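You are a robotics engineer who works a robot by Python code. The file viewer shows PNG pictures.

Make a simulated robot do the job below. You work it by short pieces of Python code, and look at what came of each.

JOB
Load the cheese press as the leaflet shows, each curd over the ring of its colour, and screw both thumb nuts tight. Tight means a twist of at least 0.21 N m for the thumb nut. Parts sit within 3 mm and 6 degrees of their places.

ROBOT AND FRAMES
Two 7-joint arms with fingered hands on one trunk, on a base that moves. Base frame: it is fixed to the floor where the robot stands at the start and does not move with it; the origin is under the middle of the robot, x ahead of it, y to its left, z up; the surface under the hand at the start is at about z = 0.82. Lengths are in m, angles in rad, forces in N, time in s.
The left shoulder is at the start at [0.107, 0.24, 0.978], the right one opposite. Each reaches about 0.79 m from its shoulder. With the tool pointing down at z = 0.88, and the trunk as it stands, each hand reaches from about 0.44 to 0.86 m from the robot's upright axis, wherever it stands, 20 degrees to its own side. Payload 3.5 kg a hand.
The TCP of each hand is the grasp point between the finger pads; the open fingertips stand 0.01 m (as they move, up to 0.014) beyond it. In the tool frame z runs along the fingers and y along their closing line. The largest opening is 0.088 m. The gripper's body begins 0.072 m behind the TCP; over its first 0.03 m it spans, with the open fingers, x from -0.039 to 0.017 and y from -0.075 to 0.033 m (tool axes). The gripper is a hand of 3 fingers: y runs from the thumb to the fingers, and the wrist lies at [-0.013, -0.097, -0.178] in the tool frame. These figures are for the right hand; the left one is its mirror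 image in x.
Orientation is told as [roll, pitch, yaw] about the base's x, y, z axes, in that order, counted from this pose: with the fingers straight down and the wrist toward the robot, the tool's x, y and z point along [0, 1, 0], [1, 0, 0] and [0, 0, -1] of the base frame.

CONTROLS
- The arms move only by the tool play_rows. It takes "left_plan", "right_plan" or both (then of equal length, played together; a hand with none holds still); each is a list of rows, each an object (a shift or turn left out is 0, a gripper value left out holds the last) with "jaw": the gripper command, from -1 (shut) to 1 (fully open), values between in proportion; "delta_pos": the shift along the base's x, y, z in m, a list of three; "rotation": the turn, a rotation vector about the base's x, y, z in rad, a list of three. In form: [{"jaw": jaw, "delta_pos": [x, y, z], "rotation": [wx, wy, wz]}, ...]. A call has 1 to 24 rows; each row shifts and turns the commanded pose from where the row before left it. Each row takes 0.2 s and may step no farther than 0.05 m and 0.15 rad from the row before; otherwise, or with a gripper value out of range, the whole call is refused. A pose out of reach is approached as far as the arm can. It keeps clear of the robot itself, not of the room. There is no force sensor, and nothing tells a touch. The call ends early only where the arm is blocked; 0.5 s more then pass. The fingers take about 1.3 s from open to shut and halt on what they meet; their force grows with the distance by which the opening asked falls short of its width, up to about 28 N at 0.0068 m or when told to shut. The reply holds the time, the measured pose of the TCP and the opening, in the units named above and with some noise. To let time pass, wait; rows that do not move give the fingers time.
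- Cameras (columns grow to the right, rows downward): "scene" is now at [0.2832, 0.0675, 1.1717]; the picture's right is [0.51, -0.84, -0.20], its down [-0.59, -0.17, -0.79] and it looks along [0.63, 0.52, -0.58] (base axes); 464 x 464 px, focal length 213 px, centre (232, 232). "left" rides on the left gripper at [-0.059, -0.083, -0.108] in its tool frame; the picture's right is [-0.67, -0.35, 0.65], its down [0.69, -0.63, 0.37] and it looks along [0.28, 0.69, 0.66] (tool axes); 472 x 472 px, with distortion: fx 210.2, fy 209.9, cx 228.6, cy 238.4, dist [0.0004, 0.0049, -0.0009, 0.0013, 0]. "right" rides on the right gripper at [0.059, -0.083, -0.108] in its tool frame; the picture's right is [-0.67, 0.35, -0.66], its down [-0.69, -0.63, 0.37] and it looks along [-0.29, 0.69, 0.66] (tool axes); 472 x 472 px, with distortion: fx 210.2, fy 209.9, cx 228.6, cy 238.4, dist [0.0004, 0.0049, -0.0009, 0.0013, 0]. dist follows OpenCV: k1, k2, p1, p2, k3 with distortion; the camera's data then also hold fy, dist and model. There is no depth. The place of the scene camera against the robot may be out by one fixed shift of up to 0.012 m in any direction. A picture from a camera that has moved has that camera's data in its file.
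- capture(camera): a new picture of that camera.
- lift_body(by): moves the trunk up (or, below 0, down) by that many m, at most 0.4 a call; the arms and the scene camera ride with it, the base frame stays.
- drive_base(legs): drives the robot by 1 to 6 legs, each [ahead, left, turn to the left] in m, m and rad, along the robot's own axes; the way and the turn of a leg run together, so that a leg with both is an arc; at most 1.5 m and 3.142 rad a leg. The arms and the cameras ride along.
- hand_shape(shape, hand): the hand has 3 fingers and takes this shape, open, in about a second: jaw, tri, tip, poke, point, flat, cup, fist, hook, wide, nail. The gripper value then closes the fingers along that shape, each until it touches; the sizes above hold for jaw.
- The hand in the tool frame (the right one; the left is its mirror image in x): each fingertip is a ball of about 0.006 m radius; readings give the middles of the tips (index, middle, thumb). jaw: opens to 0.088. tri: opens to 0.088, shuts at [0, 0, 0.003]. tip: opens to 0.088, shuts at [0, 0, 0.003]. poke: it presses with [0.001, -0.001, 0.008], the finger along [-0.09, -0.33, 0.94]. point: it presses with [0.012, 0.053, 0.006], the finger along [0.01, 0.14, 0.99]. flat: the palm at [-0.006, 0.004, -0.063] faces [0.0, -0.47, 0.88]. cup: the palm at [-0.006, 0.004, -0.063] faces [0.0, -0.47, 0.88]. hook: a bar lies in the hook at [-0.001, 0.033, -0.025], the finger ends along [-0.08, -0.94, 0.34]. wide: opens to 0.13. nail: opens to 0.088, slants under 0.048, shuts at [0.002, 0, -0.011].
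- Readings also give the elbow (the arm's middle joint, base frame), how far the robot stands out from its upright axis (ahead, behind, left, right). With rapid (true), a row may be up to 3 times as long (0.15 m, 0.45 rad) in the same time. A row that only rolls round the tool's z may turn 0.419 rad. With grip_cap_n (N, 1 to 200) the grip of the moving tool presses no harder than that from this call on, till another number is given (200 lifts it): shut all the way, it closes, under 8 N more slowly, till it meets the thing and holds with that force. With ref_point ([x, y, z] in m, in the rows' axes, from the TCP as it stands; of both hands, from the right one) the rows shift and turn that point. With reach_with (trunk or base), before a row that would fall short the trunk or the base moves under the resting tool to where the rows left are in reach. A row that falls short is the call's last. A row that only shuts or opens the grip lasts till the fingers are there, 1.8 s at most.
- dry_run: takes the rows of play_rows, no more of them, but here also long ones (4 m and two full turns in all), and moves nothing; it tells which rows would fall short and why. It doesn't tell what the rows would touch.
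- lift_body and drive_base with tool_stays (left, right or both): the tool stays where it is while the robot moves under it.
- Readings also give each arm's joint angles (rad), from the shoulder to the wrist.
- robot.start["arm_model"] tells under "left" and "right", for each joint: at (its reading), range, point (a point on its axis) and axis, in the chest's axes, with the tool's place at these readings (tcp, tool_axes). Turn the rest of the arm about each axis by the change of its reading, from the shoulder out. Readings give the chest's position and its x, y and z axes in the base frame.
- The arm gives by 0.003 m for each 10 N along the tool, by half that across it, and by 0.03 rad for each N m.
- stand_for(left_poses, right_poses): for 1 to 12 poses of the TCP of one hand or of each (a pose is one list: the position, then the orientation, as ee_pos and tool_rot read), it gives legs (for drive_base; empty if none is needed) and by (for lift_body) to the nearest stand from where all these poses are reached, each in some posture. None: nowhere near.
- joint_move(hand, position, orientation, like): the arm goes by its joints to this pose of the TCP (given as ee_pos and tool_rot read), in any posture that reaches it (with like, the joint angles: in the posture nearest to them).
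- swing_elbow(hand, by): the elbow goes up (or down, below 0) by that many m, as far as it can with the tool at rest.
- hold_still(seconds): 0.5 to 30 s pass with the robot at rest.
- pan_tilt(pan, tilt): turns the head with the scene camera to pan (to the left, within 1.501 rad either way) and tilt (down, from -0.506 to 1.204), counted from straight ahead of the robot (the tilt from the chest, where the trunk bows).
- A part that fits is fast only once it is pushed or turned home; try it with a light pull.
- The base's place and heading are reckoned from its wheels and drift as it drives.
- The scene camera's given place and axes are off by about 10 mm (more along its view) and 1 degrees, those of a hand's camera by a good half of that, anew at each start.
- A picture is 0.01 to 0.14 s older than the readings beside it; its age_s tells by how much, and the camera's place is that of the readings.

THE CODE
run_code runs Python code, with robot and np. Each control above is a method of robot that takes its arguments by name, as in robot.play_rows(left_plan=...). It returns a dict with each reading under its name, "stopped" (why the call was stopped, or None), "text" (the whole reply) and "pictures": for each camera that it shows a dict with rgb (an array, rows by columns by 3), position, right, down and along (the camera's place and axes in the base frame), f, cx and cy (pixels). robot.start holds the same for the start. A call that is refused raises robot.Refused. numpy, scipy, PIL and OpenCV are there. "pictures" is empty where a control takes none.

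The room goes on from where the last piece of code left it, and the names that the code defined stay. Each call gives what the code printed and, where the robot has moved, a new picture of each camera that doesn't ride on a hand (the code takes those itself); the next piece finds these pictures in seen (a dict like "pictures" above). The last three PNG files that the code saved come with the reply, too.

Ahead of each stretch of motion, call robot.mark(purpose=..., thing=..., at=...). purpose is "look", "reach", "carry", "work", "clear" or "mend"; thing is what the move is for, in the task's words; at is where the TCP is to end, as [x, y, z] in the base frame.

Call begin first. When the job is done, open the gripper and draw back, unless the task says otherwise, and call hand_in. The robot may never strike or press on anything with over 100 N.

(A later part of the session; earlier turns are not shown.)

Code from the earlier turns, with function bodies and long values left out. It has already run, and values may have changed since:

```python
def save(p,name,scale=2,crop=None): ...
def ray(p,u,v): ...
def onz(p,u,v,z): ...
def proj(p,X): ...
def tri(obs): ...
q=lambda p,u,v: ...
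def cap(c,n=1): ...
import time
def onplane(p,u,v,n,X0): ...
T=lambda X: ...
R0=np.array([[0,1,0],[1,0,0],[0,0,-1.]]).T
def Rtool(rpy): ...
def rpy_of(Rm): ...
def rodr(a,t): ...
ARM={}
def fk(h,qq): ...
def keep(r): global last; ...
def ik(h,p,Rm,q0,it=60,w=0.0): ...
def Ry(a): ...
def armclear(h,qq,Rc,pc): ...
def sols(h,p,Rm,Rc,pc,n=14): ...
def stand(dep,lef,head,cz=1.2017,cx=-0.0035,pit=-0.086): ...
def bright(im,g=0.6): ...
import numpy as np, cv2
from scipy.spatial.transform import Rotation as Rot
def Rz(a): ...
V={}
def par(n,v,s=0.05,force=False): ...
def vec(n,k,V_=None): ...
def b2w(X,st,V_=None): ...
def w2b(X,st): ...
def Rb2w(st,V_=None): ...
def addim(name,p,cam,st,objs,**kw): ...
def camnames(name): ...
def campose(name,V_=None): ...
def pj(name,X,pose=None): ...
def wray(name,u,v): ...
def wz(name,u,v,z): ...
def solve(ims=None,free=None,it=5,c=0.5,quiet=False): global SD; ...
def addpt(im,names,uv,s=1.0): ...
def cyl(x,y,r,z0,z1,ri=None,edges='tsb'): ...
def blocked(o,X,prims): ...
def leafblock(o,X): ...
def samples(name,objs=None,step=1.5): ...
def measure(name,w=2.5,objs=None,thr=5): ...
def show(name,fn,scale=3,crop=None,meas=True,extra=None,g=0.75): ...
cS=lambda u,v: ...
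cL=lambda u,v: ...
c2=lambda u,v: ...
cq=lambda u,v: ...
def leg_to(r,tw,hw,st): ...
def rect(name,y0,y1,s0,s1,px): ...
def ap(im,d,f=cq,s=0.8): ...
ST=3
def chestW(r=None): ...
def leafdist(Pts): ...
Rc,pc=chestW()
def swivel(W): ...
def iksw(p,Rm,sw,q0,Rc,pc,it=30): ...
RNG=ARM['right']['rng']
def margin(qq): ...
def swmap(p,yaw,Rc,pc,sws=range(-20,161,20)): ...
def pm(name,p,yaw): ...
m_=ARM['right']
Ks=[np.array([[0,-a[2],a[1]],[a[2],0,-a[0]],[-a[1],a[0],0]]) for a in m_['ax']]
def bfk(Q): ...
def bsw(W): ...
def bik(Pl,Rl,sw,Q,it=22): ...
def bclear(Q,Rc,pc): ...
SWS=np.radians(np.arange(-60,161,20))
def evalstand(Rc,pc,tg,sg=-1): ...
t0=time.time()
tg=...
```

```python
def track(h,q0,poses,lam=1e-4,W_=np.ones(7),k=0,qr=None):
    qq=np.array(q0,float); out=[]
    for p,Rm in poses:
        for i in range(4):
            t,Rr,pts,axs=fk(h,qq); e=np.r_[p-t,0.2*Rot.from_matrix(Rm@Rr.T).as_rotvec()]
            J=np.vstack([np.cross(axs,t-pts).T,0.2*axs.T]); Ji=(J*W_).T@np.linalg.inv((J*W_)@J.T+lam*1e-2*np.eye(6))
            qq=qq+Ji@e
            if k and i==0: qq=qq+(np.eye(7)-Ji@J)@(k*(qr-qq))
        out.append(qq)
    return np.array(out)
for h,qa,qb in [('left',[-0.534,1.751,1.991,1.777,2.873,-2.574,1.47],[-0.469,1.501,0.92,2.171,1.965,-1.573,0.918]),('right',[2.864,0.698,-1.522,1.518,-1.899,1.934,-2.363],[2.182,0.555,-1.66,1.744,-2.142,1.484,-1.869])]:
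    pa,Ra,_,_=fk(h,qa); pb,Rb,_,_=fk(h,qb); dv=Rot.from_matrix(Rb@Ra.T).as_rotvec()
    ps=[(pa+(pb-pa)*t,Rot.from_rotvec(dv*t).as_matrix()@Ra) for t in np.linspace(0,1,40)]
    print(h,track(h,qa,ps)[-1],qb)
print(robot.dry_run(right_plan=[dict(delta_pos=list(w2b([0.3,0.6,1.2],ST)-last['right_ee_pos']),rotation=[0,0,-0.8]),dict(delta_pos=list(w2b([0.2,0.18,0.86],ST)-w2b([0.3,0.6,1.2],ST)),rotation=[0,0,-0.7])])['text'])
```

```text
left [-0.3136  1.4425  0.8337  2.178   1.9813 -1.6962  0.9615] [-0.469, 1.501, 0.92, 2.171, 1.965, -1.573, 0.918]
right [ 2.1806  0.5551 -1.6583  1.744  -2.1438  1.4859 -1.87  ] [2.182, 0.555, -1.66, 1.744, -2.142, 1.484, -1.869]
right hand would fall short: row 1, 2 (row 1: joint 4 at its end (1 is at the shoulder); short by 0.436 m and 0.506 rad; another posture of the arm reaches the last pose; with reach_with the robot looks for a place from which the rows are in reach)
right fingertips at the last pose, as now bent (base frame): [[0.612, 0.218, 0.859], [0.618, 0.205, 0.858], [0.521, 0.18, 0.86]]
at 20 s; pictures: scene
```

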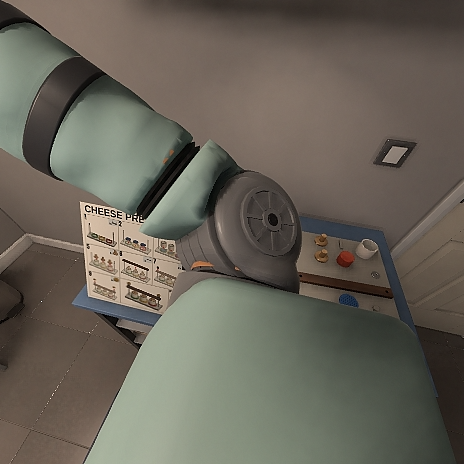

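```python
def btrack(Q,Pl,Rl):
    # Pl: steps x n x 3
    Q=Q.copy(); out=[]; err=np.zeros(len(Q))
    for p,Rm in zip(Pl,Rl):
        for i in range(2):
            t,Rr,pts,axs=bfk(Q); e=np.c_[p-t,0.2*Rot.from_matrix(Rm@Rr.transpose(0,2,1)).as_rotvec()]
            Jt=np.concatenate([np.cross(axs,t[:,None]-pts),0.2*axs],2)
            dq=(Jt@np.linalg.solve(Jt.transpose(0,2,1)@Jt+1e-5*np.eye(6),e[:,:,None]))[:,:,0]
            Q+=dq*np.minimum(1,0.4/(np.abs(dq).max(1)+1e-9))[:,None]
        err=np.maximum(err,np.linalg.norm(e,axis=1)); out.append(Q.copy())
    return np.array(out),err
def poly(wp,n):
    wp=np.array(wp,float); s=np.r_[0,np.cumsum(np.linalg.norm(np.diff(wp*[1,1,1,0.003],axis=0),axis=1)+1e-6)]
    t=np.linspace(0,s[-1],n); return np.stack([np.interp(t,s,wp[:,i]) for i in range(4)],1)
HUB=[.376,.673,1.0,25]
PK={k:[V[k+'_x'],V[k+'_y']] for k in ['mat1','mat2','mat3','m1','m2','m3','cg','cy','cr','f1','sp2','w2','n1']}; PK['bar']=[.268,.19]
def simstand(Rc,pc,sws=(10,25,40,60,80,100,120),verbose=False):
    paths=[];lab=[]
    for k,p in PK.items():
        for y in ([-90,-60,-30,0,30,60,90] if k!='bar' else [0]):
            paths.append(poly([HUB,[.38,.56,1.0,20],[p[0],p[1],.95,y],[p[0],p[1],.84,y]],30)); lab.append((k,y))
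    for k,wp in dict(green=[HUB,[.376,.85,1.0,45],[.376,.85,.85,45]],red=[HUB,[.376,.673,.85,20]]).items(): paths.append(poly(wp,30)); lab.append((k,0))
    paths=np.array(paths); n=len(paths); m=len(sws)
    sw=np.radians(sws); Q0=np.array([[0.4-a/2.6,1.5-abs(a)/2.5,-1.6+a*1.1,1.5,0.7,-1.2,1.8] for a in sw])
    Q0,ok=bik(np.tile((np.array(HUB[:3])-pc)@Rc,(m,1)),np.tile(Rc.T@Rtool([0,0,np.radians(HUB[3])]),(m,1,1)),sw,Q0,it=30)
    Pl=np.tile((paths[:,:,:3]-pc)@Rc,(m,1,1)).transpose(1,0,2)
    Rl=Rc.T@Rot.from_euler('z',paths[:,:,3].reshape(-1,1),degrees=True).as_matrix()@R0; Rl=np.tile(Rl.reshape(n,30,3,3),(m,1,1,1)).transpose(1,0,2,3)
    Qs,err=btrack(np.repeat(Q0,n,0),Pl,Rl)
    mg=np.minimum(Qs-RNG[:,0],RNG[:,1]-Qs).min(2).min(0); c,W=bclear(Qs.reshape(-1,7),Rc,pc); c=c.reshape(30,-1).min(0); ez=W[:,3,2].reshape(30,-1).min(0)
    sc=np.minimum(mg,(c-0.01)*10); sc[err>0.004]=-1; sc[ez<0.97]=-0.9; sc=sc.reshape(m,n); res=[]
    for i in range(m):
        if not ok[i]: continue
        b={}
        for (k,y),s_ in zip(lab,sc[i]):
            if k not in b or s_>b[k][0]: b[k]=(s_,y)
        res.append((np.mean([min(v[0],0.2) for v in b.values()]),sws[i],b,Q0[i]))
    res.sort(key=lambda a:-a[0]); return res
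t0=time.time(); allr=[]
for hd,dep in [(50,-0.275),(60,-0.26),(70,-0.245),(70,-0.29),(80,-0.235),(80,-0.29),(88,-0.30)]:
  for lf in [0.5,0.56,0.62]:
    for tr in [(1.283,-0.019,0.028),(1.36,-0.03,0.0)]:
        Rc_,pc_=stand(dep,lf,np.radians(hd),*tr); res=simstand(Rc_,pc_)
        for a in res[:2]: allr.append((a[0],hd,dep,lf,tr[0],a[1],a[2]))
allr.sort(key=lambda a:-a[0])
for a in allr[:14]: print(round(a[0],3),a[1:6],' '.join(f'{k}:{v[0]:.2f}@{v[1]}' for k,v in a[6].items()))
print(time.time()-t0)
```

```text
0.045 (50, -0.275, 0.56, 1.283, 120) mat1:-0.09@90 mat2:0.12@90 mat3:0.36@-60 m1:-0.03@-60 m2:-0.07@-90 m3:0.36@-60 cg:-0.02@90 cy:0.12@90 cr:0.36@-90 f1:0.36@-60 sp2:0.07@-90 w2:0.36@-90 n1:0.16@90 bar:0.03@0 green:-0.50@0 red:-0.07@0
0.033 (70, -0.245, 0.5, 1.36, 120) mat1:-0.17@0 mat2:0.20@-90 mat3:0.36@-60 m1:-0.00@-90 m2:-0.16@-90 m3:0.27@-60 cg:-0.02@90 cy:0.06@-90 cr:0.36@-90 f1:0.36@-60 sp2:-0.04@-90 w2:0.27@-90 n1:0.07@60 bar:-0.20@0 green:-0.17@0 red:-0.04@0
0.03 (60, -0.26, 0.56, 1.283, 120) mat1:-0.20@-30 mat2:0.19@-90 mat3:0.36@-60 m1:-0.00@-90 m2:-0.10@-90 m3:0.36@-60 cg:-0.02@90 cy:0.04@90 cr:0.36@-90 f1:0.36@-60 sp2:0.04@-90 w2:0.34@-90 n1:0.16@90 bar:-0.06@0 green:-0.55@0 red:-0.03@0
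0.026 (70, -0.29, 0.5, 1.283, 120) mat1:-0.18@0 mat2:0.20@-90 mat3:0.36@-60 m1:-0.00@-90 m2:-0.11@-90 m3:0.35@-60 cg:-0.02@90 cy:0.02@90 cr:0.36@-90 f1:0.36@-60 sp2:0.01@-90 w2:0.31@-90 n1:0.16@90 bar:-0.07@0 green:-0.55@0 red:-0.04@0
0.011 (70, -0.245, 0.56, 1.283, 120) mat1:-0.24@-60 mat2:0.12@-90 mat3:0.36@-60 m1:-0.02@-90 m2:-0.14@-90 m3:0.25@-60 cg:-0.11@90 cy:-0.11@90 cr:0.32@-90 f1:0.36@-60 sp2:-0.02@-90 w2:0.22@-90 n1:0.13@90 bar:-0.15@0 green:-0.28@0 red:-0.01@0
0.01 (80, -0.29, 0.5, 1.283, 120) mat1:-0.20@-30 mat2:0.20@-90 mat3:0.36@-60 m1:-0.00@-90 m2:-0.10@-90 m3:0.24@-60 cg:-0.05@90 cy:-0.07@90 cr:0.35@-90 f1:0.36@-60 sp2:-0.00@-90 w2:0.22@-90 n1:0.16@90 bar:-0.11@0 green:-0.60@0 red:-0.07@0
0.009 (50, -0.275, 0.5, 1.283, 120) mat1:-0.04@60 mat2:0.11@-60 mat3:0.36@-60 m1:-0.01@-60 m2:-0.14@-90 m3:0.36@-90 cg:-0.02@90 cy:0.12@90 cr:0.36@-60 f1:0.36@-60 sp2:0.01@90 w2:0.36@-90 n1:0.16@90 bar:0.00@0 green:-1.00@0 red:-0.03@0
0.006 (60, -0.26, 0.5, 1.36, 120) mat1:-0.04@90 mat2:0.20@-90 mat3:0.36@-60 m1:-0.00@-90 m2:-0.07@-90 m3:0.36@-60 cg:-0.02@90 cy:0.12@90 cr:0.36@-90 f1:0.36@-60 sp2:0.03@-90 w2:0.36@-90 n1:0.07@60 bar:-0.07@0 green:-1.00@0 red:-0.12@0
0.006 (60, -0.26, 0.5, 1.283, 120) mat1:-0.19@30 mat2:0.01@-60 mat3:0.36@-60 m1:-0.14@-60 m2:-0.20@-90 m3:0.36@-90 cg:-0.02@90 cy:0.04@90 cr:0.35@-60 f1:0.36@-30 sp2:-0.05@-90 w2:0.32@-90 n1:0.16@90 bar:-0.10@0 green:-0.46@0 red:0.05@0
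-0.002 (70, -0.245, 0.5, 1.283, 120) mat1:-0.24@-60 mat2:0.08@-90 mat3:0.36@-60 m1:-0.07@-90 m2:-0.25@-90 m3:0.36@-90 cg:-0.06@90 cy:-0.13@90 cr:0.32@-90 f1:0.36@-30 sp2:-0.09@-90 w2:0.22@-90 n1:0.16@90 bar:-0.20@0 green:-0.32@0 red:0.09@0
-0.007 (80, -0.235, 0.5, 1.36, 120) mat1:-0.20@-30 mat2:0.17@-90 mat3:0.36@-90 m1:-0.00@-90 m2:-0.20@-90 m3:0.14@-60 cg:-0.14@60 cy:0.06@-90 cr:0.32@-90 f1:0.36@-60 sp2:-0.09@-90 w2:0.16@-90 n1:-0.08@60 bar:-0.31@0 green:-0.19@0 red:-0.03@0
-0.014 (50, -0.275, 0.62, 1.283, 120) mat1:-0.04@90 mat2:0.20@-90 mat3:0.32@-60 m1:0.01@90 m2:0.04@-90 m3:-1.00@-90 cg:-0.02@90 cy:0.12@90 cr:0.32@-90 f1:0.32@-60 sp2:0.17@-90 w2:0.32@-90 n1:0.16@90 bar:0.11@0 green:-0.59@0 red:-0.16@0
-0.026 (60, -0.26, 0.56, 1.36, 120) mat1:-0.17@0 mat2:0.20@-90 mat3:0.36@-90 m1:-0.00@-90 m2:-0.03@-90 m3:-1.00@-90 cg:-0.02@90 cy:0.06@-90 cr:0.36@-90 f1:0.36@-60 sp2:0.09@-90 w2:0.36@-90 n1:0.16@90 bar:-0.10@0 green:-0.22@0 red:-0.19@0
-0.029 (80, -0.235, 0.5, 1.283, 120) mat1:-0.24@-60 mat2:0.04@-90 mat3:0.30@-60 m1:-0.09@-90 m2:-0.26@-90 m3:0.23@-90 cg:-0.20@30 cy:-0.14@-60 cr:0.25@-90 f1:0.31@0 sp2:-0.13@-90 w2:0.12@-90 n1:-0.01@90 bar:-0.29@0 green:-0.15@0 red:0.08@0
29.335001230239868
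at 20 s; pictures: none, as the robot has not moved
```

```python
def RYaw(y): return Rot.from_euler('z',np.reshape(y,(-1,1)),degrees=True).as_matrix()@R0
def allsol(p,yaws,Rc,pc,sws=range(-110,161,15)):
    rows=[(y,sw,s) for y in yaws for sw in sws for s in range(4)]
    sw=np.radians([r[1] for r in rows]); ys=np.array([r[0] for r in rows])
    wr=np.array([[0.7,-1.2,1.8],[-0.3,-1.2,-1.5],[2.0,1.3,0],[-1,1.3,0]])
    Q=np.array([[0.2-abs(a)/3,1.5-abs(a)/2.5,np.clip(-1.6+a*1.1,-2.4,2),1.6,*wr[r[2]]] for a,r in zip(sw,rows)])
    Q,ok=bik(np.tile((np.array(p)-pc)@Rc,(len(Q),1)),Rc.T@RYaw(ys),sw,Q,it=26)
    ok&=np.minimum(Q-RNG[:,0],RNG[:,1]-Q).min(1)>0.12
    return Q[ok],ys[ok],np.degrees(sw[ok])
def jpath(qa,Qb,Rc,pc,n=14):
    t=np.linspace(0,1,n)[:,None,None]; Qs=qa+(Qb-qa)*t; F=Qs.reshape(-1,7)
    tp,Rr,_,_=bfk(F); tp=tp@Rc.T+pc; Rr=Rc@Rr; c,W=bclear(F,Rc,pc)
    hand=np.min([leafdist(tp+Rr@o)-0.03 for o in np.array([[0,0,0],[0,.05,0],[0,-.05,0],[0,.03,-.06]])],0)
    c=np.minimum(c,hand).reshape(n,-1).min(0); tilt=np.degrees(np.arccos(np.clip(-Rr[:,2,2],-1,1))).reshape(n,-1).max(0)
    tp=tp.reshape(n,-1,3); a=tp[-1]-tp[0]; a/=np.linalg.norm(a,axis=1)[:,None]; d=tp-tp[0]; dev=np.linalg.norm(d-(d*a).sum(2)[...,None]*a,axis=2).max(0)
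    return c,tilt,dev,tp
def jeval(Rc,pc,qh,parts,out=True):
    res={}
    for k in parts:
        p=PK[k]; Q,ys,sw=allsol([p[0],p[1],0.95],range(-105,136,20) if k!='bar' else [0],Rc,pc)
        if len(Q)==0: res[k]=None; continue
        zs=np.linspace(0.95,0.84,5); Pl=np.array([np.tile((np.array([p[0],p[1],z])-pc)@Rc,(len(Q),1)) for z in zs]); Rl=np.tile(Rc.T@RYaw(ys),(5,1,1,1))
        Qs,err=btrack(Q,Pl,Rl); mg=np.minimum(Qs-RNG[:,0],RNG[:,1]-Qs).min(2).min(0); c2,W=bclear(Qs[-1],Rc,pc)
        c,tilt,dev,tp=jpath(qh,Q,Rc,pc); jd=np.abs(Q-qh).max(1)
        cost=tilt/30+dev/0.1+jd/2+np.maximum(0,0.25-mg)*8+np.maximum(0,0.03-np.minimum(c,c2))*100+(err>0.003)*9+(W[:,3,2]<0.97)*9+np.maximum(0,0.925-tp[:,:,2].min(0))*100
        i=cost.argmin(); res[k]=cost[i]
        if out: print(f'   {k:5s} cost {cost[i]:.1f} yaw {ys[i]} sw {sw[i]:.0f} mg {mg[i]:.2f} clr {min(c[i],c2[i]):.3f} tilt {tilt[i]:.0f} dev {dev[i]:.2f} jd {jd[i]:.1f} zmin {tp[:,i,2].min():.2f}',Q[i].round(1))
    return res
def hubq(Rc,pc,sw,hub=HUB):
    a=np.radians(sw); Q,ok=bik(((np.array(hub[:3])-pc)@Rc)[None],Rc.T@RYaw([hub[3]]),np.array([a]),np.array([[0.4-a/2.6,1.5-abs(a)/2.5,-1.6+a*1.1,1.5,0.7,-1.2,1.8]]),it=40); return Q[0]
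t0=time.time()
for st in [(-0.2345,0.50,np.radians(88),1.283,-0.019,0.028),(-0.245,0.54,np.radians(70),1.33,-0.025,0.01)]:
    Rc_,pc_=stand(*st)
    for sw in [20,60,100]:
        qh=hubq(Rc_,pc_,sw); print(np.round(st,2),sw,qh.round(2),round(margin(qh),2)); jeval(Rc_,pc_,qh,['mat1','mat2','mat3','m1','m2','m3','cg','cy','sp2','bar'])
print(time.time()-t0)
```

```text
[-0.23  0.5   1.54  1.28 -0.02  0.03] 20 [-0.08  2.24 -1.05  2.17  0.44 -0.65  2.76] 0.24
   mat1  cost 5.2 yaw 135 sw -50 mg 0.24 clr 0.024 tilt 24 dev 0.10 jd 2.1 zmin 0.91 [-0.3  1.8 -2.1  2.3 -1.7 -1.1  2.4]
   mat2  cost 5.6 yaw -65 sw -65 mg 0.33 clr 0.028 tilt 68 dev 0.10 jd 4.2 zmin 0.93 [-0.4  1.6 -2.1  2.2 -0.1 -1.1 -1.4]
   mat3  cost 1.5 yaw -85 sw -5 mg 0.23 clr 0.046 tilt 6 dev 0.03 jd 1.7 zmin 0.95 [ 0.1  2.  -1.7  1.7  2.1 -0.7  2.7]
   m1    cost 6.2 yaw -25 sw -95 mg 0.27 clr 0.030 tilt 83 dev 0.14 jd 4.1 zmin 0.93 [-0.4  1.2 -2.3  2.2  0.3 -2.3 -1.3]
   m2    cost 7.5 yaw -5 sw -95 mg 0.29 clr 0.044 tilt 91 dev 0.20 jd 4.2 zmin 0.92 [-0.9  0.9 -2.   1.7  0.1 -2.4 -1.5]
   m3    cost 4.5 yaw -85 sw 115 mg 0.18 clr 0.033 tilt 22 dev 0.21 jd 2.4 zmin 0.95 [-1.   0.5  1.3  1.1  0.9 -1.6  1.9]
   cg    cost 4.5 yaw 135 sw -20 mg 0.17 clr 0.012 tilt 15 dev 0.04 jd 2.4 zmin 0.94 [-0.1  2.1 -1.8  2.3 -1.9 -0.9  2.8]
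   cy    cost 7.7 yaw 95 sw -50 mg 0.34 clr -0.006 tilt 43 dev 0.06 jd 3.7 zmin 0.92 [-0.1  1.8 -2.2  2.1  0.9  1.6 -0.9]
   sp2   cost 7.2 yaw -5 sw -95 mg 0.30 clr 0.046 tilt 93 dev 0.20 jd 4.1 zmin 0.93 [-0.8  0.9 -2.1  1.4  0.  -2.1 -1.4]
   bar   cost 6.4 yaw 0 sw -65 mg 0.36 clr 0.037 tilt 84 dev 0.13 jd 4.6 zmin 0.94 [-0.8  1.5 -1.8  1.9 -0.4 -1.7 -1.9]
[-0.23  0.5   1.54  1.28 -0.02  0.03] 60 [-1.42  1.49  0.73  2.11  0.9  -1.02  2.02] -0.27
   mat1  cost 10.2 yaw 115 sw -50 mg 0.19 clr 0.006 tilt 25 dev 0.10 jd 2.4 zmin 0.88 [-1.   1.7 -1.4  2.3 -1.5 -1.3  2.6]
   mat2  cost 4.3 yaw 55 sw 130 mg 0.21 clr 0.046 tilt 14 dev 0.21 jd 2.8 zmin 0.95 [-0.9 -0.2  1.9  1.5  2.2 -2.1 -0.7]
   mat3  cost 2.1 yaw -45 sw 115 mg 0.26 clr 0.046 tilt 13 dev 0.12 jd 1.1 zmin 0.95 [-0.9  0.4  1.   1.9  1.  -1.9  2. ]
   m1    cost 7.3 yaw 15 sw -80 mg 0.28 clr 0.034 tilt 91 dev 0.16 jd 4.1 zmin 0.92 [-0.9  1.2 -1.8  2.  -0.2 -2.3 -2. ]
   m2    cost 5.5 yaw 55 sw 130 mg 0.18 clr 0.046 tilt 22 dev 0.27 jd 3.0 zmin 0.95 [-1.  -0.2  2.   1.2  2.4 -2.4 -0.9]
   m3    cost 4.0 yaw -45 sw 130 mg 0.27 clr 0.046 tilt 23 dev 0.27 jd 1.2 zmin 0.95 [-0.9  0.3  1.6  1.2  0.9 -1.3  0.9]
   cg    cost 5.0 yaw 135 sw 115 mg 0.15 clr 0.022 tilt 32 dev 0.09 jd 2.9 zmin 0.95 [-1.   0.1  1.   2.3  2.3 -2.1 -0.9]
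   cy    cost 3.8 yaw 95 sw 130 mg 0.16 clr 0.046 tilt 19 dev 0.12 jd 2.6 zmin 0.95 [-0.8 -0.2  1.5  2.1  2.3 -2.3 -0.6]
   sp2   cost 5.0 yaw 15 sw 145 mg 0.27 clr 0.046 tilt 15 dev 0.32 jd 2.7 zmin 0.95 [-0.8 -0.1  2.3  1.2  1.9 -1.9 -0.7]
   bar   cost 4.8 yaw 0 sw 145 mg 0.19 clr 0.046 tilt 21 dev 0.26 jd 2.0 zmin 0.95 [-0.6 -0.2  2.1  1.9  1.5 -1.7  0. ]
[-0.23  0.5   1.54  1.28 -0.02  0.03] 100 [-0.83  1.    0.63  2.14  1.05 -1.49  1.6 ] 0.32
   mat1  cost 14.0 yaw 115 sw -50 mg 0.19 clr -0.026 tilt 33 dev 0.10 jd 2.6 zmin 0.88 [-1.   1.7 -1.4  2.3 -1.5 -1.3  2.6]
   mat2  cost 3.0 yaw -105 sw 130 mg 0.14 clr 0.046 tilt 11 dev 0.12 jd 1.2 zmin 0.95 [-0.8 -0.2  1.6  2.1  1.1 -2.5  2.6]
   mat3  cost 0.8 yaw -45 sw 115 mg 0.26 clr 0.046 tilt 2 dev 0.04 jd 0.6 zmin 0.95 [-0.9  0.4  1.   1.9  1.  -1.9  2. ]
   m1    cost 15.0 yaw 35 sw -80 mg 0.27 clr -0.003 tilt 91 dev 0.13 jd 3.8 zmin 0.87 [-0.9  1.2 -1.8  1.9 -0.4 -2.3 -2.2]
   m2    cost 4.3 yaw 55 sw 130 mg 0.18 clr 0.046 tilt 27 dev 0.15 jd 2.5 zmin 0.95 [-1.  -0.2  2.   1.2  2.4 -2.4 -0.9]
   m3    cost 2.2 yaw -25 sw 130 mg 0.25 clr 0.046 tilt 3 dev 0.14 jd 1.3 zmin 0.95 [-0.9  0.3  1.6  1.1  1.1 -1.2  0.3]
   cg    cost 6.7 yaw 135 sw 115 mg 0.15 clr -0.004 tilt 27 dev 0.04 jd 2.5 zmin 0.94 [-1.   0.1  1.   2.3  2.3 -2.1 -0.9]
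   cy    cost 2.8 yaw 95 sw 130 mg 0.16 clr 0.042 tilt 19 dev 0.04 jd 2.2 zmin 0.95 [-0.8 -0.2  1.5  2.1  2.3 -2.3 -0.6]
   sp2   cost 3.3 yaw -5 sw 145 mg 0.21 clr 0.046 tilt 3 dev 0.20 jd 2.0 zmin 0.95 [-0.8 -0.2  2.3  1.4  1.6 -1.7 -0.4]
   bar   cost 3.0 yaw 0 sw 145 mg 0.19 clr 0.046 tilt 8 dev 0.14 jd 1.6 zmin 0.95 [-0.6 -0.2  2.1  1.9  1.5 -1.7  0. ]
[-0.24  0.54  1.22  1.33 -0.02  0.01] 20 [ 1.9   1.43 -2.98  1.94  0.4  -0.69  2.8 ] -0.42
   mat1  cost 10.0 yaw 135 sw -20 mg 0.32 clr -0.017 tilt 6 dev 0.08 jd 2.5 zmin 0.89 [ 0.   1.9 -1.9  2.2 -2.1 -0.7  2.6]
   mat2  cost 8.1 yaw -5 sw -65 mg 0.20 clr 0.024 tilt 76 dev 0.11 jd 4.8 zmin 0.91 [-0.1  1.5 -2.4  2.  -0.3 -1.7 -2. ]
   mat3  cost 6.2 yaw 55 sw -5 mg 0.76 clr 0.029 tilt 84 dev 0.08 jd 5.0 zmin 0.94 [-0.3  1.8 -1.4  1.4 -1.6 -0.9 -2.2]
   m1    cost 9.2 yaw 15 sw -80 mg 0.17 clr 0.022 tilt 80 dev 0.13 jd 4.9 zmin 0.91 [-0.2  1.4 -2.4  2.  -0.1 -2.2 -2.1]
   m2    cost 10.8 yaw -5 sw -95 mg 0.13 clr 0.033 tilt 84 dev 0.16 jd 4.3 zmin 0.89 [-0.4  1.1 -2.4  1.7  0.1 -2.3 -1.6]
   m3    cost 8.6 yaw -45 sw -50 mg 0.14 clr 0.041 tilt 69 dev 0.11 jd 3.9 zmin 0.90 [ 0.1  1.5 -2.4  1.1 -1.  -0.5 -1.1]
   cg    cost 8.4 yaw 95 sw -5 mg 0.22 clr -0.024 tilt 6 dev 0.06 jd 1.8 zmin 0.91 [ 0.5  1.9 -2.1  2.3 -1.4 -0.7  2.8]
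   cy    cost 9.0 yaw -105 sw 25 mg 0.27 clr -0.010 tilt 55 dev 0.05 jd 5.2 zmin 0.92 [ 0.2  1.9 -1.4  2.2  1.7 -1.2 -2.4]
   sp2   cost 10.4 yaw -25 sw -80 mg 0.26 clr 0.032 tilt 77 dev 0.15 jd 4.3 zmin 0.88 [-0.4  1.3 -2.3  1.6 -0.2 -1.7 -1.5]
   bar   cost 7.0 yaw 0 sw -50 mg 0.29 clr 0.025 tilt 74 dev 0.10 jd 4.9 zmin 0.92 [-0.   1.7 -2.3  1.9 -0.5 -1.4 -2.1]
[-0.24  0.54  1.22  1.33 -0.02  0.01] 60 [ 0.11  1.71 -0.75  1.97  0.87 -0.99  2.02] 0.55
   mat1  cost 3.9 yaw 135 sw -20 mg 0.32 clr 0.018 tilt 22 dev 0.05 jd 3.0 zmin 0.93 [ 0.   1.9 -1.9  2.2 -2.1 -0.7  2.6]
   mat2  cost 2.6 yaw 55 sw 145 mg 0.45 clr 0.039 tilt 13 dev 0.08 jd 2.7 zmin 0.95 [-0.6  0.   1.8  1.6  2.  -2.2 -0.7]
   mat3  cost 1.1 yaw -65 sw 85 mg 0.29 clr 0.046 tilt 5 dev 0.04 jd 1.1 zmin 0.95 [-0.7  1.1  0.3  1.6  1.3 -1.8  2.7]
   m1    cost 4.1 yaw 35 sw 145 mg 0.12 clr 0.033 tilt 19 dev 0.11 jd 2.8 zmin 0.95 [-0.5 -0.3  2.   1.9  1.9 -2.1 -0.5]
   m2    cost 3.3 yaw 35 sw 145 mg 0.34 clr 0.043 tilt 15 dev 0.13 jd 2.8 zmin 0.94 [-0.7 -0.1  2.1  1.4  2.  -2.2 -0.8]
   m3    cost 2.4 yaw -65 sw 100 mg 0.27 clr 0.046 tilt 8 dev 0.13 jd 1.6 zmin 0.94 [-0.9  0.8  0.9  1.1  0.9 -1.3  1.7]
   cg    cost 5.1 yaw 95 sw -5 mg 0.22 clr 0.001 tilt 16 dev 0.04 jd 2.3 zmin 0.94 [ 0.4  1.9 -2.1  2.3 -1.4 -0.7  2.8]
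   cy    cost 4.7 yaw 55 sw 160 mg 0.12 clr 0.026 tilt 16 dev 0.15 jd 2.4 zmin 0.95 [-0.3 -0.3  1.7  2.2  1.7 -2.2 -0.4]
   sp2   cost 3.2 yaw -5 sw 130 mg 0.33 clr 0.036 tilt 18 dev 0.13 jd 2.5 zmin 0.93 [-0.8 -0.1  1.7  1.5  1.6 -1.4 -0.4]
   bar   cost 2.9 yaw 0 sw 145 mg 0.32 clr 0.033 tilt 21 dev 0.10 jd 2.4 zmin 0.95 [-0.5 -0.1  1.7  1.9  1.3 -1.5 -0. ]
[-0.24  0.54  1.22  1.33 -0.02  0.01] 100 [-0.29  1.18  0.05  1.94  0.94 -1.4   1.57] 0.57
   mat1  cost 8.7 yaw 115 sw 115 mg 0.17 clr -0.024 tilt 25 dev 0.05 jd 2.6 zmin 0.92 [-1.  -0.1  0.9  2.2  2.1 -2.1 -1. ]
   mat2  cost 1.8 yaw -105 sw 130 mg 0.32 clr 0.046 tilt 14 dev 0.08 jd 1.2 zmin 0.94 [-0.7  0.   1.2  2.   1.  -2.4  2.7]
   mat3  cost 0.6 yaw -25 sw 100 mg 0.35 clr 0.046 tilt 3 dev 0.03 jd 0.5 zmin 0.95 [-0.8  0.8  0.6  1.7  0.8 -1.4  1.8]
   m1    cost 2.6 yaw 75 sw 130 mg 0.27 clr 0.046 tilt 23 dev 0.06 jd 2.4 zmin 0.94 [-0.8 -0.1  1.6  1.7  2.3 -2.3 -0.9]
   m2    cost 3.1 yaw 15 sw 145 mg 0.24 clr 0.046 tilt 12 dev 0.15 jd 2.2 zmin 0.95 [-0.6 -0.2  2.1  1.6  1.8 -2.  -0.6]
   m3    cost 1.5 yaw -65 sw 100 mg 0.27 clr 0.046 tilt 3 dev 0.10 jd 0.9 zmin 0.94 [-0.9  0.8  0.9  1.1  0.9 -1.3  1.7]
   cg    cost 6.5 yaw 75 sw 145 mg 0.08 clr -0.004 tilt 11 dev 0.03 jd 2.0 zmin 0.95 [-0.6 -0.2  1.   2.3  1.6 -1.9 -0.5]
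   cy    cost 2.9 yaw 55 sw 160 mg 0.12 clr 0.046 tilt 8 dev 0.06 jd 1.9 zmin 0.95 [-0.3 -0.3  1.7  2.2  1.7 -2.2 -0.4]
   sp2   cost 2.6 yaw -105 sw 130 mg 0.38 clr 0.046 tilt 12 dev 0.14 jd 1.4 zmin 0.94 [-0.8  0.   1.5  1.7  0.7 -2.   2.1]
   bar   cost 1.8 yaw 0 sw 130 mg 0.33 clr 0.046 tilt 12 dev 0.06 jd 1.5 zmin 0.95 [-0.8 -0.1  1.4  1.9  1.3 -1.3  0.1]
35.57779121398926
at 20 s; pictures: none, as the robot has not moved
```

```python
def simstand2(Rc,pc,sws=(60,75,90,105),HUB=[.376,.673,1.0,25],shs=(0,0.1,0.2)):
    paths=[];lab=[]
    for k,p in PK.items():
      for sh in (shs if p[0]<0.3 else [0]):
        for y in ([-60,-30,0,30] if k!='bar' else [0]):
            paths.append(poly([HUB,[.39,.56,1.0,15],[p[0]+sh,p[1],.95,y],[p[0]+sh,p[1],.84,y]],24)); lab.append((k,y,sh))
    for k,wp in dict(green=[HUB,[.376,.85,1.0,45],[.376,.85,.85,45]],yel=[HUB,[.376,.76,1.0,45],[.376,.76,.85,45]],red=[HUB,[.376,.673,.85,20]]).items(): paths.append(poly(wp,24)); lab.append((k,0,0))
    paths=np.array(paths); n=len(paths); m=len(sws)
    Q0=np.array([hubq(Rc,pc,s,HUB) for s in sws])
    Pl=np.tile((paths[:,:,:3]-pc)@Rc,(m,1,1)).transpose(1,0,2)
    Rl=Rc.T@RYaw(paths[:,:,3]); Rl=np.tile(Rl.reshape(n,24,3,3),(m,1,1,1)).transpose(1,0,2,3)
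    Qs,err=btrack(np.repeat(Q0,n,0),Pl,Rl)
    mg=np.minimum(Qs-RNG[:,0],RNG[:,1]-Qs).min(2).min(0); c,W=bclear(Qs.reshape(-1,7),Rc,pc); c=c.reshape(24,-1).min(0); ez=W[:,3,2].reshape(24,-1).min(0)
    isP=np.tile([l_[0] in('green','yel','red') for l_ in lab],m)
    sc=np.where(isP,np.minimum(mg,(c-0.01)*10),mg); sc[err>0.005]=-1; sc[ez<0.97]=-0.9; sc=sc.reshape(m,n); res=[]
    for i in range(m):
        b={}
        for (k,y,sh),s_ in zip(lab,sc[i]):
            v=min(s_,0.2)-0.1*(sh>0)-0.05*sh+0.001*s_
            if k not in b or v>b[k][3]: b[k]=(s_,y,sh,v)
        res.append((np.mean([v[3]*(3 if k in('green','yel','red') else 1) for k,v in b.items()]),sws[i],b,Q0[i]))
    res.sort(key=lambda a:-a[0]); return res
t0=time.time(); allr=[]
for hd,dep in [(62,-0.255),(70,-0.24),(78,-0.225),(88,-0.2345)]:
  for lf in [0.44,0.5,0.56]:
    for tr in [(1.22,-0.008,0.07),(1.283,-0.019,0.028),(1.35,-0.03,0.0)]:
        Rc_,pc_=stand(dep,lf,np.radians(hd),*tr); res=simstand2(Rc_,pc_)
        for a in res[:2]: allr.append((a[0],hd,dep,lf,tr[0],a[1],a[2]))
allr.sort(key=lambda a:-a[0])
for a in allr[:12]+[a for a in allr if a[1]==88][:3]: print(round(a[0],3),a[1:6],' '.join(f'{k}:{v[0]:.2f}@{v[1]}'+(f'+{v[2]}' if v[2] else '') for k,v in a[6].items()))
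print(time.time()-t0)
```

```text
0.128 (70, -0.24, 0.5, 1.22, 105) mat1:0.08@30+0.2 mat2:0.17@-60+0.2 mat3:0.33@-30 m1:0.05@-60+0.2 m2:0.01@30+0.2 m3:0.18@30 cg:0.30@30+0.2 cy:0.31@-30+0.2 cr:0.11@-60 f1:0.34@-30 sp2:0.10@30+0.2 w2:0.06@30 n1:0.31@30+0.1 bar:0.25@0+0.2 green:-0.00@0 yel:0.28@0 red:0.25@0
0.128 (62, -0.255, 0.56, 1.22, 105) mat1:0.17@0+0.2 mat2:0.27@-60+0.2 mat3:0.41@-30 m1:0.14@30+0.2 m2:0.12@30+0.2 m3:0.28@-60 cg:0.39@30+0.2 cy:0.40@-30+0.2 cr:0.22@30 f1:0.41@-30 sp2:0.19@-60+0.2 w2:0.17@30 n1:0.10@30 bar:0.36@0+0.2 green:-0.13@0 yel:0.18@0 red:0.14@0
0.121 (62, -0.255, 0.5, 1.22, 105) mat1:0.14@30+0.2 mat2:0.21@-60+0.2 mat3:0.46@-30 m1:0.08@-60+0.2 m2:-0.00@-60+0.2 m3:0.23@-60 cg:0.41@30+0.2 cy:0.43@-30+0.2 cr:0.14@-60 f1:0.47@-30 sp2:0.11@-60+0.2 w2:0.06@-60 n1:0.43@30+0.1 bar:0.31@0+0.2 green:-0.10@0 yel:0.24@0 red:0.21@0
0.104 (70, -0.24, 0.44, 1.22, 105) mat1:0.10@30+0.2 mat2:0.13@-60+0.2 mat3:0.40@-30 m1:0.00@-60+0.2 m2:-0.08@-60+0.2 m3:0.14@-60 cg:0.32@30+0.2 cy:0.36@-30+0.2 cr:0.06@-60 f1:0.42@-30 sp2:0.03@-60+0.2 w2:-0.02@-60 n1:0.34@30+0.1 bar:0.22@0+0.2 green:-0.00@0 yel:0.28@0 red:0.28@0
0.101 (78, -0.225, 0.44, 1.22, 105) mat1:0.02@30+0.2 mat2:0.07@-60+0.2 mat3:0.28@-30 m1:-0.04@-60+0.2 m2:-0.09@30+0.2 m3:0.09@-60 cg:0.23@30+0.2 cy:0.25@-30+0.2 cr:0.02@-60 f1:0.29@-30 sp2:0.01@30+0.2 w2:-0.03@30 n1:0.24@30+0.1 bar:0.16@0+0.2 green:0.10@0 yel:0.28@0 red:0.28@0
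0.097 (70, -0.24, 0.56, 1.22, 105) mat1:0.08@-30+0.2 mat2:0.14@-60+0.2 mat3:0.30@-60 m1:0.04@30+0.2 m2:0.02@30+0.2 m3:0.15@-60 cg:0.25@0+0.2 cy:0.26@-60+0.2 cr:0.10@30 f1:0.30@-30 sp2:0.08@-60+0.2 w2:0.05@-60 n1:0.27@0+0.1 bar:0.22@0+0.2 green:-0.11@0 yel:0.28@0 red:0.16@0
0.076 (78, -0.225, 0.5, 1.22, 105) mat1:-0.02@-30+0.2 mat2:0.05@-60+0.2 mat3:0.20@-30 m1:-0.05@-60+0.2 m2:-0.08@30+0.2 m3:0.06@-60 cg:0.18@-30+0.2 cy:0.18@-30+0.2 cr:0.00@-60 f1:0.23@-30 sp2:-0.01@30+0.2 w2:-0.04@30 n1:0.23@-30+0.2 bar:0.12@0+0.2 green:0.03@0 yel:0.28@0 red:0.28@0
0.051 (70, -0.24, 0.5, 1.283, 105) mat1:0.17@-30+0.2 mat2:0.12@-60+0.2 mat3:0.35@-30 m1:0.02@-60+0.2 m2:-0.13@-60+0.2 m3:0.09@-60 cg:0.38@-30+0.2 cy:0.35@-30+0.2 cr:0.05@-60 f1:0.42@-30 sp2:-0.03@-60+0.2 w2:-0.08@-60 n1:0.12@-30 bar:0.05@0+0.2 green:-0.18@0 yel:0.19@0 red:0.18@0
0.04 (70, -0.24, 0.56, 1.283, 105) mat1:0.23@-60+0.2 mat2:0.13@-60+0.2 mat3:0.37@-60 m1:0.04@-60+0.2 m2:-0.08@-60+0.2 m3:0.10@-60 cg:0.35@-30+0.2 cy:0.20@-60+0.1 cr:0.07@-60 f1:0.38@-30 sp2:-0.00@-60+0.2 w2:-0.04@-60 n1:0.36@-30+0.1 bar:0.06@0+0.2 green:-0.15@0 yel:0.12@0 red:0.09@0
0.039 (78, -0.225, 0.5, 1.283, 105) mat1:0.05@-30+0.2 mat2:0.03@-60+0.2 mat3:0.31@-60 m1:-0.06@-60+0.2 m2:-0.19@-60+0.2 m3:-0.01@-60 cg:0.28@-30+0.2 cy:0.22@-60+0.2 cr:-0.03@-60 f1:0.31@-30 sp2:-0.11@-60+0.2 w2:-0.15@-60 n1:0.29@-30+0.1 bar:-0.08@0+0.2 green:-0.00@0 yel:0.28@0 red:0.20@0
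0.039 (78, -0.225, 0.44, 1.35, 105) mat1:0.24@-30+0.2 mat2:0.06@-60+0.2 mat3:0.34@-30 m1:0.01@-60+0.2 m2:-0.22@-60+0.2 m3:-0.01@-60 cg:0.22@0+0.1 cy:0.28@-30+0.1 cr:-0.01@-60 f1:0.52@-30 sp2:-0.15@-60+0.2 w2:-0.19@-60 n1:0.23@-30 bar:-0.10@0+0.2 green:-0.04@0 yel:0.17@0 red:0.18@0
0.032 (88, -0.2345, 0.44, 1.22, 105) mat1:-0.03@-30+0.2 mat2:-0.03@-60+0.2 mat3:0.12@-30 m1:-0.12@-60+0.2 m2:-0.16@30+0.2 m3:-0.02@-60 cg:0.16@-30+0.2 cy:0.10@-30+0.2 cr:-0.08@-60 f1:0.22@-30 sp2:-0.09@30+0.2 w2:-0.12@30 n1:0.23@0+0.2 bar:0.04@0+0.2 green:0.06@0 yel:0.28@0 red:0.28@0
0.032 (88, -0.2345, 0.44, 1.22, 105) mat1:-0.03@-30+0.2 mat2:-0.03@-60+0.2 mat3:0.12@-30 m1:-0.12@-60+0.2 m2:-0.16@30+0.2 m3:-0.02@-60 cg:0.16@-30+0.2 cy:0.10@-30+0.2 cr:-0.08@-60 f1:0.22@-30 sp2:-0.09@30+0.2 w2:-0.12@30 n1:0.23@0+0.2 bar:0.04@0+0.2 green:0.06@0 yel:0.28@0 red:0.28@0
0.013 (88, -0.2345, 0.44, 1.283, 105) mat1:0.03@-30+0.2 mat2:-0.02@-60+0.2 mat3:0.25@-60 m1:-0.10@-60+0.2 m2:-0.24@-60+0.2 m3:-0.06@-60 cg:0.26@-30+0.2 cy:0.16@-30+0.2 cr:-0.08@-60 f1:0.26@-30 sp2:-0.16@-60+0.2 w2:-0.20@-60 n1:0.26@-30+0.1 bar:-0.14@0+0.2 green:0.01@0 yel:0.28@0 red:0.22@0
0.006 (88, -0.2345, 0.44, 1.35, 105) mat1:0.24@-60+0.2 mat2:0.02@-60+0.2 mat3:0.32@-60 m1:-0.03@-60+0.2 m2:-0.23@-60+0.2 m3:-0.05@-60 cg:0.24@-30+0.1 cy:0.10@-60 cr:-0.04@-60 f1:0.33@-60 sp2:-0.16@-60+0.2 w2:-0.19@-60 n1:0.25@-30 bar:-0.29@0+0.1 green:-0.04@0 yel:0.15@0 red:0.13@0
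22.75797128677368
at 20 s; pictures: none, as the robot has not moved
```

```python
for k in ['f2','f3','sp1','w1','n2']: PK[k]=[V[k+'_x'],V[k+'_y']]
def simstand3(Rc,pc,sws=(70,80,90,100,110),HUB=[.376,.673,1.0,30]):
    paths=[];lab=[]
    for k in ['mat3','f1','f3','f2','sp1','w1','n1','n2','m3','cr']:
        p=PK[k]
        for y in [-30,0,30]:
            paths.append(poly([HUB,[.39,.56,1.0,15],[p[0],p[1],.95,y],[p[0],p[1],.84,y]],24)); lab.append((k,y))
    for k,wp in dict(green=[HUB,[.376,.85,1.0,50],[.376,.85,.85,50]],yel=[HUB,[.376,.76,1.0,50],[.376,.76,.85,50]],red=[HUB,[.376,.673,.85,20]],rodL=[HUB,[.376,.9,1.0,45],[.376,.9,.96,45],[.376,.9,.96,140]]).items(): paths.append(poly(wp,24)); lab.append((k,0))
    paths=np.array(paths); n=len(paths); m=len(sws)
    Q0=np.array([hubq(Rc,pc,s,HUB) for s in sws])
    Pl=np.tile((paths[:,:,:3]-pc)@Rc,(m,1,1)).transpose(1,0,2)
    Rl=Rc.T@RYaw(paths[:,:,3]); Rl=np.tile(Rl.reshape(n,24,3,3),(m,1,1,1)).transpose(1,0,2,3)
    Qs,err=btrack(np.repeat(Q0,n,0),Pl,Rl)
    mg=np.minimum(Qs-RNG[:,0],RNG[:,1]-Qs).min(2).min(0); c,W=bclear(Qs.reshape(-1,7),Rc,pc); c=c.reshape(24,-1).min(0)
    mg[err>0.005]=-1; mg=mg.reshape(m,n); c=c.reshape(m,n); res=[]
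    for i in range(m):
        b={}
        for (k,y),s_,c_ in zip(lab,mg[i],c[i]):
            if k not in b or s_>b[k][0]: b[k]=(s_,c_,y)
        P4=['green','yel','red','rodL']
        res.append((min(b[k][1] for k in P4[:3])*10+np.mean([min(b[k][0],0.15) for k in b])+min(0,min(b[k][0] for k in P4)-0.1),sws[i],b))
    return res
t0=time.time(); allr=[]
for hd,dep in [(70,-0.235),(78,-0.225),(88,-0.2345),(88,-0.215)]:
  for lf in [0.42,0.46,0.5,0.54]:
    for tr in [(1.17,0.004,0.115),(1.22,-0.008,0.07),(1.283,-0.019,0.028)]:
        Rc_,pc_=stand(dep,lf,np.radians(hd),*tr)
        for a in simstand3(Rc_,pc_): allr.append((a[0],hd,dep,lf,tr[0],a[1],a[2]))
allr.sort(key=lambda a:-a[0])
for a in allr[:12]+[a for a in allr if a[1:4]==(88,-0.2345,0.5)][:6]: print(round(a[0],3),a[1:6],' '.join(f'{k}:{v[0]:.2f}'+(f'/{v[1]*100:.1f}' if k in['green','yel','red','rodL'] else '') for k,v in a[6].items()))
print(time.time()-t0)
```

```text
0.337 (78, -0.225, 0.46, 1.17, 110) mat3:0.22 f1:0.23 f3:0.22 f2:0.16 sp1:0.14 w1:0.14 n1:-0.15 n2:-0.05 m3:0.20 cr:0.17 green:0.36/2.2 yel:0.36/4.0 red:0.36/3.7 rodL:0.36/-2.4
0.314 (88, -0.215, 0.46, 1.283, 90) mat3:-0.04 f1:0.05 f3:-0.19 f2:-0.29 sp1:-0.10 w1:0.05 n1:0.00 n2:-0.12 m3:-0.34 cr:-0.37 green:0.32/4.0 yel:0.32/4.0 red:0.32/3.7 rodL:0.32/3.8
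0.297 (88, -0.215, 0.46, 1.283, 100) mat3:0.06 f1:0.15 f3:-0.10 f2:-0.20 sp1:-0.01 w1:0.15 n1:-0.00 n2:-0.05 m3:-0.25 cr:-0.29 green:0.38/2.9 yel:0.38/4.0 red:0.38/3.7 rodL:0.38/3.8
0.285 (78, -0.225, 0.54, 1.283, 80) mat3:-0.07 f1:-0.02 f3:-0.19 f2:-0.28 sp1:-0.13 w1:-0.02 n1:-0.02 n2:-0.17 m3:-0.34 cr:-0.35 green:0.24/4.0 yel:0.24/4.0 red:0.24/3.6 rodL:0.24/3.8
0.277 (70, -0.235, 0.5, 1.17, 110) mat3:0.27 f1:0.28 f3:0.27 f2:0.22 sp1:0.20 w1:0.20 n1:-0.10 n2:0.01 m3:0.26 cr:0.22 green:0.39/1.5 yel:0.39/4.0 red:0.39/3.7 rodL:0.39/-2.9
0.271 (78, -0.225, 0.54, 1.283, 90) mat3:0.02 f1:0.08 f3:-0.10 f2:-0.21 sp1:-0.05 w1:0.08 n1:0.02 n2:-0.11 m3:-0.25 cr:-0.28 green:0.36/2.8 yel:0.36/4.0 red:0.36/3.1 rodL:0.36/3.8
0.265 (78, -0.225, 0.5, 1.22, 100) mat3:0.13 f1:0.23 f3:0.05 f2:-0.06 sp1:0.03 w1:0.15 n1:-0.05 n2:-0.08 m3:-0.02 cr:-0.08 green:0.33/2.1 yel:0.33/4.0 red:0.33/3.7 rodL:0.33/1.3
0.262 (88, -0.215, 0.5, 1.283, 90) mat3:-0.09 f1:-0.05 f3:-0.22 f2:-0.31 sp1:-0.15 w1:-0.05 n1:-0.05 n2:-0.19 m3:-0.36 cr:-0.38 green:0.18/4.0 yel:0.18/4.0 red:0.18/3.5 rodL:0.18/3.8
0.246 (88, -0.215, 0.5, 1.283, 100) mat3:0.01 f1:0.06 f3:-0.12 f2:-0.22 sp1:-0.05 w1:0.06 n1:-0.02 n2:-0.11 m3:-0.26 cr:-0.29 green:0.30/2.7 yel:0.30/4.0 red:0.30/2.9 rodL:0.30/3.8
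0.234 (88, -0.215, 0.46, 1.22, 110) mat3:0.12 f1:0.19 f3:0.05 f2:-0.04 sp1:0.04 w1:0.12 n1:-0.09 n2:-0.09 m3:-0.02 cr:-0.07 green:0.29/1.8 yel:0.29/4.0 red:0.29/3.7 rodL:0.29/1.0
0.232 (78, -0.225, 0.5, 1.22, 110) mat3:0.23 f1:0.23 f3:0.16 f2:0.05 sp1:0.14 w1:0.19 n1:-0.05 n2:-0.03 m3:0.10 cr:0.03 green:0.33/1.3 yel:0.33/4.0 red:0.33/3.6 rodL:0.33/0.3
0.225 (88, -0.2345, 0.5, 1.283, 90) mat3:-0.06 f1:-0.03 f3:-0.18 f2:-0.27 sp1:-0.12 w1:-0.03 n1:-0.03 n2:-0.16 m3:-0.31 cr:-0.34 green:0.19/3.4 yel:0.19/4.0 red:0.19/2.9 rodL:0.19/3.8
0.225 (88, -0.2345, 0.5, 1.283, 90) mat3:-0.06 f1:-0.03 f3:-0.18 f2:-0.27 sp1:-0.12 w1:-0.03 n1:-0.03 n2:-0.16 m3:-0.31 cr:-0.34 green:0.19/3.4 yel:0.19/4.0 red:0.19/2.9 rodL:0.19/3.8
0.171 (88, -0.2345, 0.5, 1.283, 100) mat3:0.04 f1:0.08 f3:-0.08 f2:-0.18 sp1:-0.03 w1:0.08 n1:0.04 n2:-0.08 m3:-0.21 cr:-0.24 green:0.30/1.7 yel:0.30/3.7 red:0.30/2.4 rodL:0.30/3.8
0.103 (88, -0.2345, 0.5, 1.22, 110) mat3:0.10 f1:0.15 f3:0.04 f2:-0.03 sp1:0.02 w1:0.12 n1:-0.04 n2:-0.04 m3:-0.01 cr:-0.05 green:0.30/0.4 yel:0.30/4.0 red:0.30/2.6 rodL:0.30/0.8
0.087 (88, -0.2345, 0.5, 1.283, 110) mat3:0.14 f1:0.19 f3:0.02 f2:-0.07 sp1:0.08 w1:0.19 n1:0.03 n2:0.02 m3:-0.10 cr:-0.14 green:0.38/0.2 yel:0.38/2.9 red:0.38/1.7 rodL:0.38/2.0
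-0.942 (88, -0.2345, 0.5, 1.17, 100) mat3:-0.05 f1:-0.05 f3:-0.05 f2:-0.08 sp1:-0.06 w1:-0.05 n1:-0.11 n2:-0.14 m3:-0.08 cr:-0.09 green:-1.00/3.5 yel:0.07/4.0 red:0.07/3.5 rodL:-1.00/3.8
-0.991 (88, -0.2345, 0.5, 1.22, 100) mat3:-0.03 f1:0.01 f3:-0.09 f2:-0.17 sp1:-0.10 w1:-0.01 n1:-0.09 n2:-0.17 m3:-0.15 cr:-0.19 green:0.19/2.2 yel:0.19/4.0 red:0.19/3.1 rodL:-1.00/2.2
26.029932737350464
at 20 s; pictures: none, as the robot has not moved
```

```python
Rc,pc=chestW(); q0=np.array(last['right_joint angles']); c_=[]
for p in [[.30,.8,1.22],[.36,.7,1.2],[.4,.62,1.2],[.2,.9,1.25],[.1,.95,1.25],[.42,.55,1.15],[.44,.45,1.15],[.38,.75,1.15],[.44,.6,1.1],[.0,1.0,1.2],[.3,.9,1.2]]:
    Q,ys,sw=allsol(p,[0,20,45,70,90],Rc,pc,sws=range(50,131,15)); m=Q[:,5]<0; Q,ys,sw=Q[m],ys[m],sw[m]
    if not len(Q): continue
    c,tilt,dev,tp=jpath(q0,Q,Rc,pc,n=30)
    for i in range(len(Q)): c_.append((dev[i],c[i],p,ys[i],round(sw[i]),tp[:,i,2].min(),tp[:,i,2].max(),Q[i]))
c_=[a for a in c_ if a[1]>0.05]; c_.sort(key=lambda a:a[0])
seen_=set()
for a in c_:
    key=(tuple(a[2]),a[3],a[4])
    if key in seen_: continue
    seen_.add(key)
    if len(seen_)<25: print(f'dev {a[0]:.2f} clr {a[1]:.3f}',a[2],a[3],a[4],f'z {a[5]:.2f} {a[6]:.2f}',a[7].round(2))
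```

```text
dev 0.12 clr 0.196 [0.0, 1.0, 1.2] 90 50 z 1.20 1.30 [ 2.27  1.17 -2.23  1.91  1.71 -0.86  1.39]
dev 0.13 clr 0.192 [0.0, 1.0, 1.2] 70 50 z 1.20 1.31 [ 2.23  1.1  -2.15  1.91  1.73 -1.17  1.88]
dev 0.15 clr 0.174 [0.0, 1.0, 1.2] 45 50 z 1.20 1.32 [ 2.17  0.99 -2.05  1.81  1.94 -1.55  2.37]
dev 0.16 clr 0.196 [0.0, 1.0, 1.2] 90 65 z 1.20 1.34 [ 1.98  1.27 -1.83  1.92  1.68 -1.12  1.43]
dev 0.17 clr 0.192 [0.0, 1.0, 1.2] 70 65 z 1.20 1.35 [ 1.96  1.19 -1.77  1.91  1.72 -1.44  1.92]
dev 0.18 clr 0.161 [0.0, 1.0, 1.2] 20 50 z 1.20 1.33 [ 2.11  0.87 -1.99  1.64  2.23 -1.89  2.8 ]
dev 0.18 clr 0.149 [0.1, 0.95, 1.25] 90 50 z 1.20 1.38 [-0.43  2.42  0.5   1.86  2.14 -0.83  0.85]
dev 0.18 clr 0.096 [0.3, 0.9, 1.2] 70 50 z 1.19 1.30 [-0.04  2.26 -0.24  1.78  2.08 -0.7   0.71]
dev 0.18 clr 0.174 [0.0, 1.0, 1.2] 45 65 z 1.20 1.36 [ 1.93  1.05 -1.71  1.82  1.92 -1.83  2.46]
dev 0.18 clr 0.145 [0.1, 0.95, 1.25] 45 50 z 1.20 1.37 [ 2.53  1.27 -2.41  1.97  1.95 -1.42  2.11]
dev 0.19 clr 0.196 [0.0, 1.0, 1.2] 90 80 z 1.20 1.37 [ 1.62  1.27 -1.36  1.92  1.68 -1.4   1.46]
dev 0.19 clr 0.098 [0.3, 0.9, 1.2] 45 50 z 1.20 1.31 [-0.19  2.28 -0.02  1.81  1.84 -1.    1.49]
dev 0.19 clr 0.135 [0.2, 0.9, 1.25] 70 50 z 1.20 1.36 [ 0.03  2.37 -0.05  1.97  2.06 -0.88  1.07]
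dev 0.19 clr 0.135 [0.2, 0.9, 1.25] 90 50 z 1.20 1.36 [ 0.07  2.37 -0.16  1.9   2.4  -0.73  0.37]
dev 0.19 clr 0.126 [0.1, 0.95, 1.25] 90 65 z 1.20 1.39 [-0.76  2.27  0.95  1.84  2.01 -1.07  0.99]
dev 0.19 clr 0.192 [0.0, 1.0, 1.2] 70 80 z 1.20 1.38 [ 1.64  1.18 -1.35  1.91  1.72 -1.72  1.96]
dev 0.20 clr 0.099 [0.3, 0.9, 1.2] 90 50 z 1.19 1.31 [-0.06  2.24 -0.26  1.67  2.58 -0.68 -0.07]
dev 0.20 clr 0.127 [0.1, 0.95, 1.25] 70 65 z 1.20 1.40 [-0.84  2.32  1.08  1.87  1.9  -1.34  1.54]
dev 0.20 clr 0.142 [0.1, 0.95, 1.25] 20 50 z 1.20 1.37 [ 2.38  1.17 -2.25  1.85  2.2  -1.8   2.6 ]
dev 0.20 clr 0.174 [0.0, 1.0, 1.2] 45 80 z 1.20 1.39 [ 1.66  1.05 -1.35  1.82  1.94 -2.14  2.55]
dev 0.21 clr 0.135 [0.2, 0.9, 1.25] 45 50 z 1.20 1.37 [-0.16  2.38  0.21  1.96  1.99 -1.25  1.75]
dev 0.21 clr 0.107 [0.3, 0.9, 1.2] 70 65 z 1.20 1.33 [ 0.19  2.07 -0.29  1.79  1.93 -0.93  0.85]
dev 0.21 clr 0.099 [0.3, 0.9, 1.2] 20 50 z 1.20 1.32 [-0.49  2.32  0.3   1.74  1.92 -1.38  2.04]
dev 0.21 clr 0.145 [0.1, 0.95, 1.25] 45 65 z 1.20 1.40 [ 2.21  1.4  -1.97  1.98  1.95 -1.72  2.21]
at 20 s; pictures: none, as the robot has not moved
```

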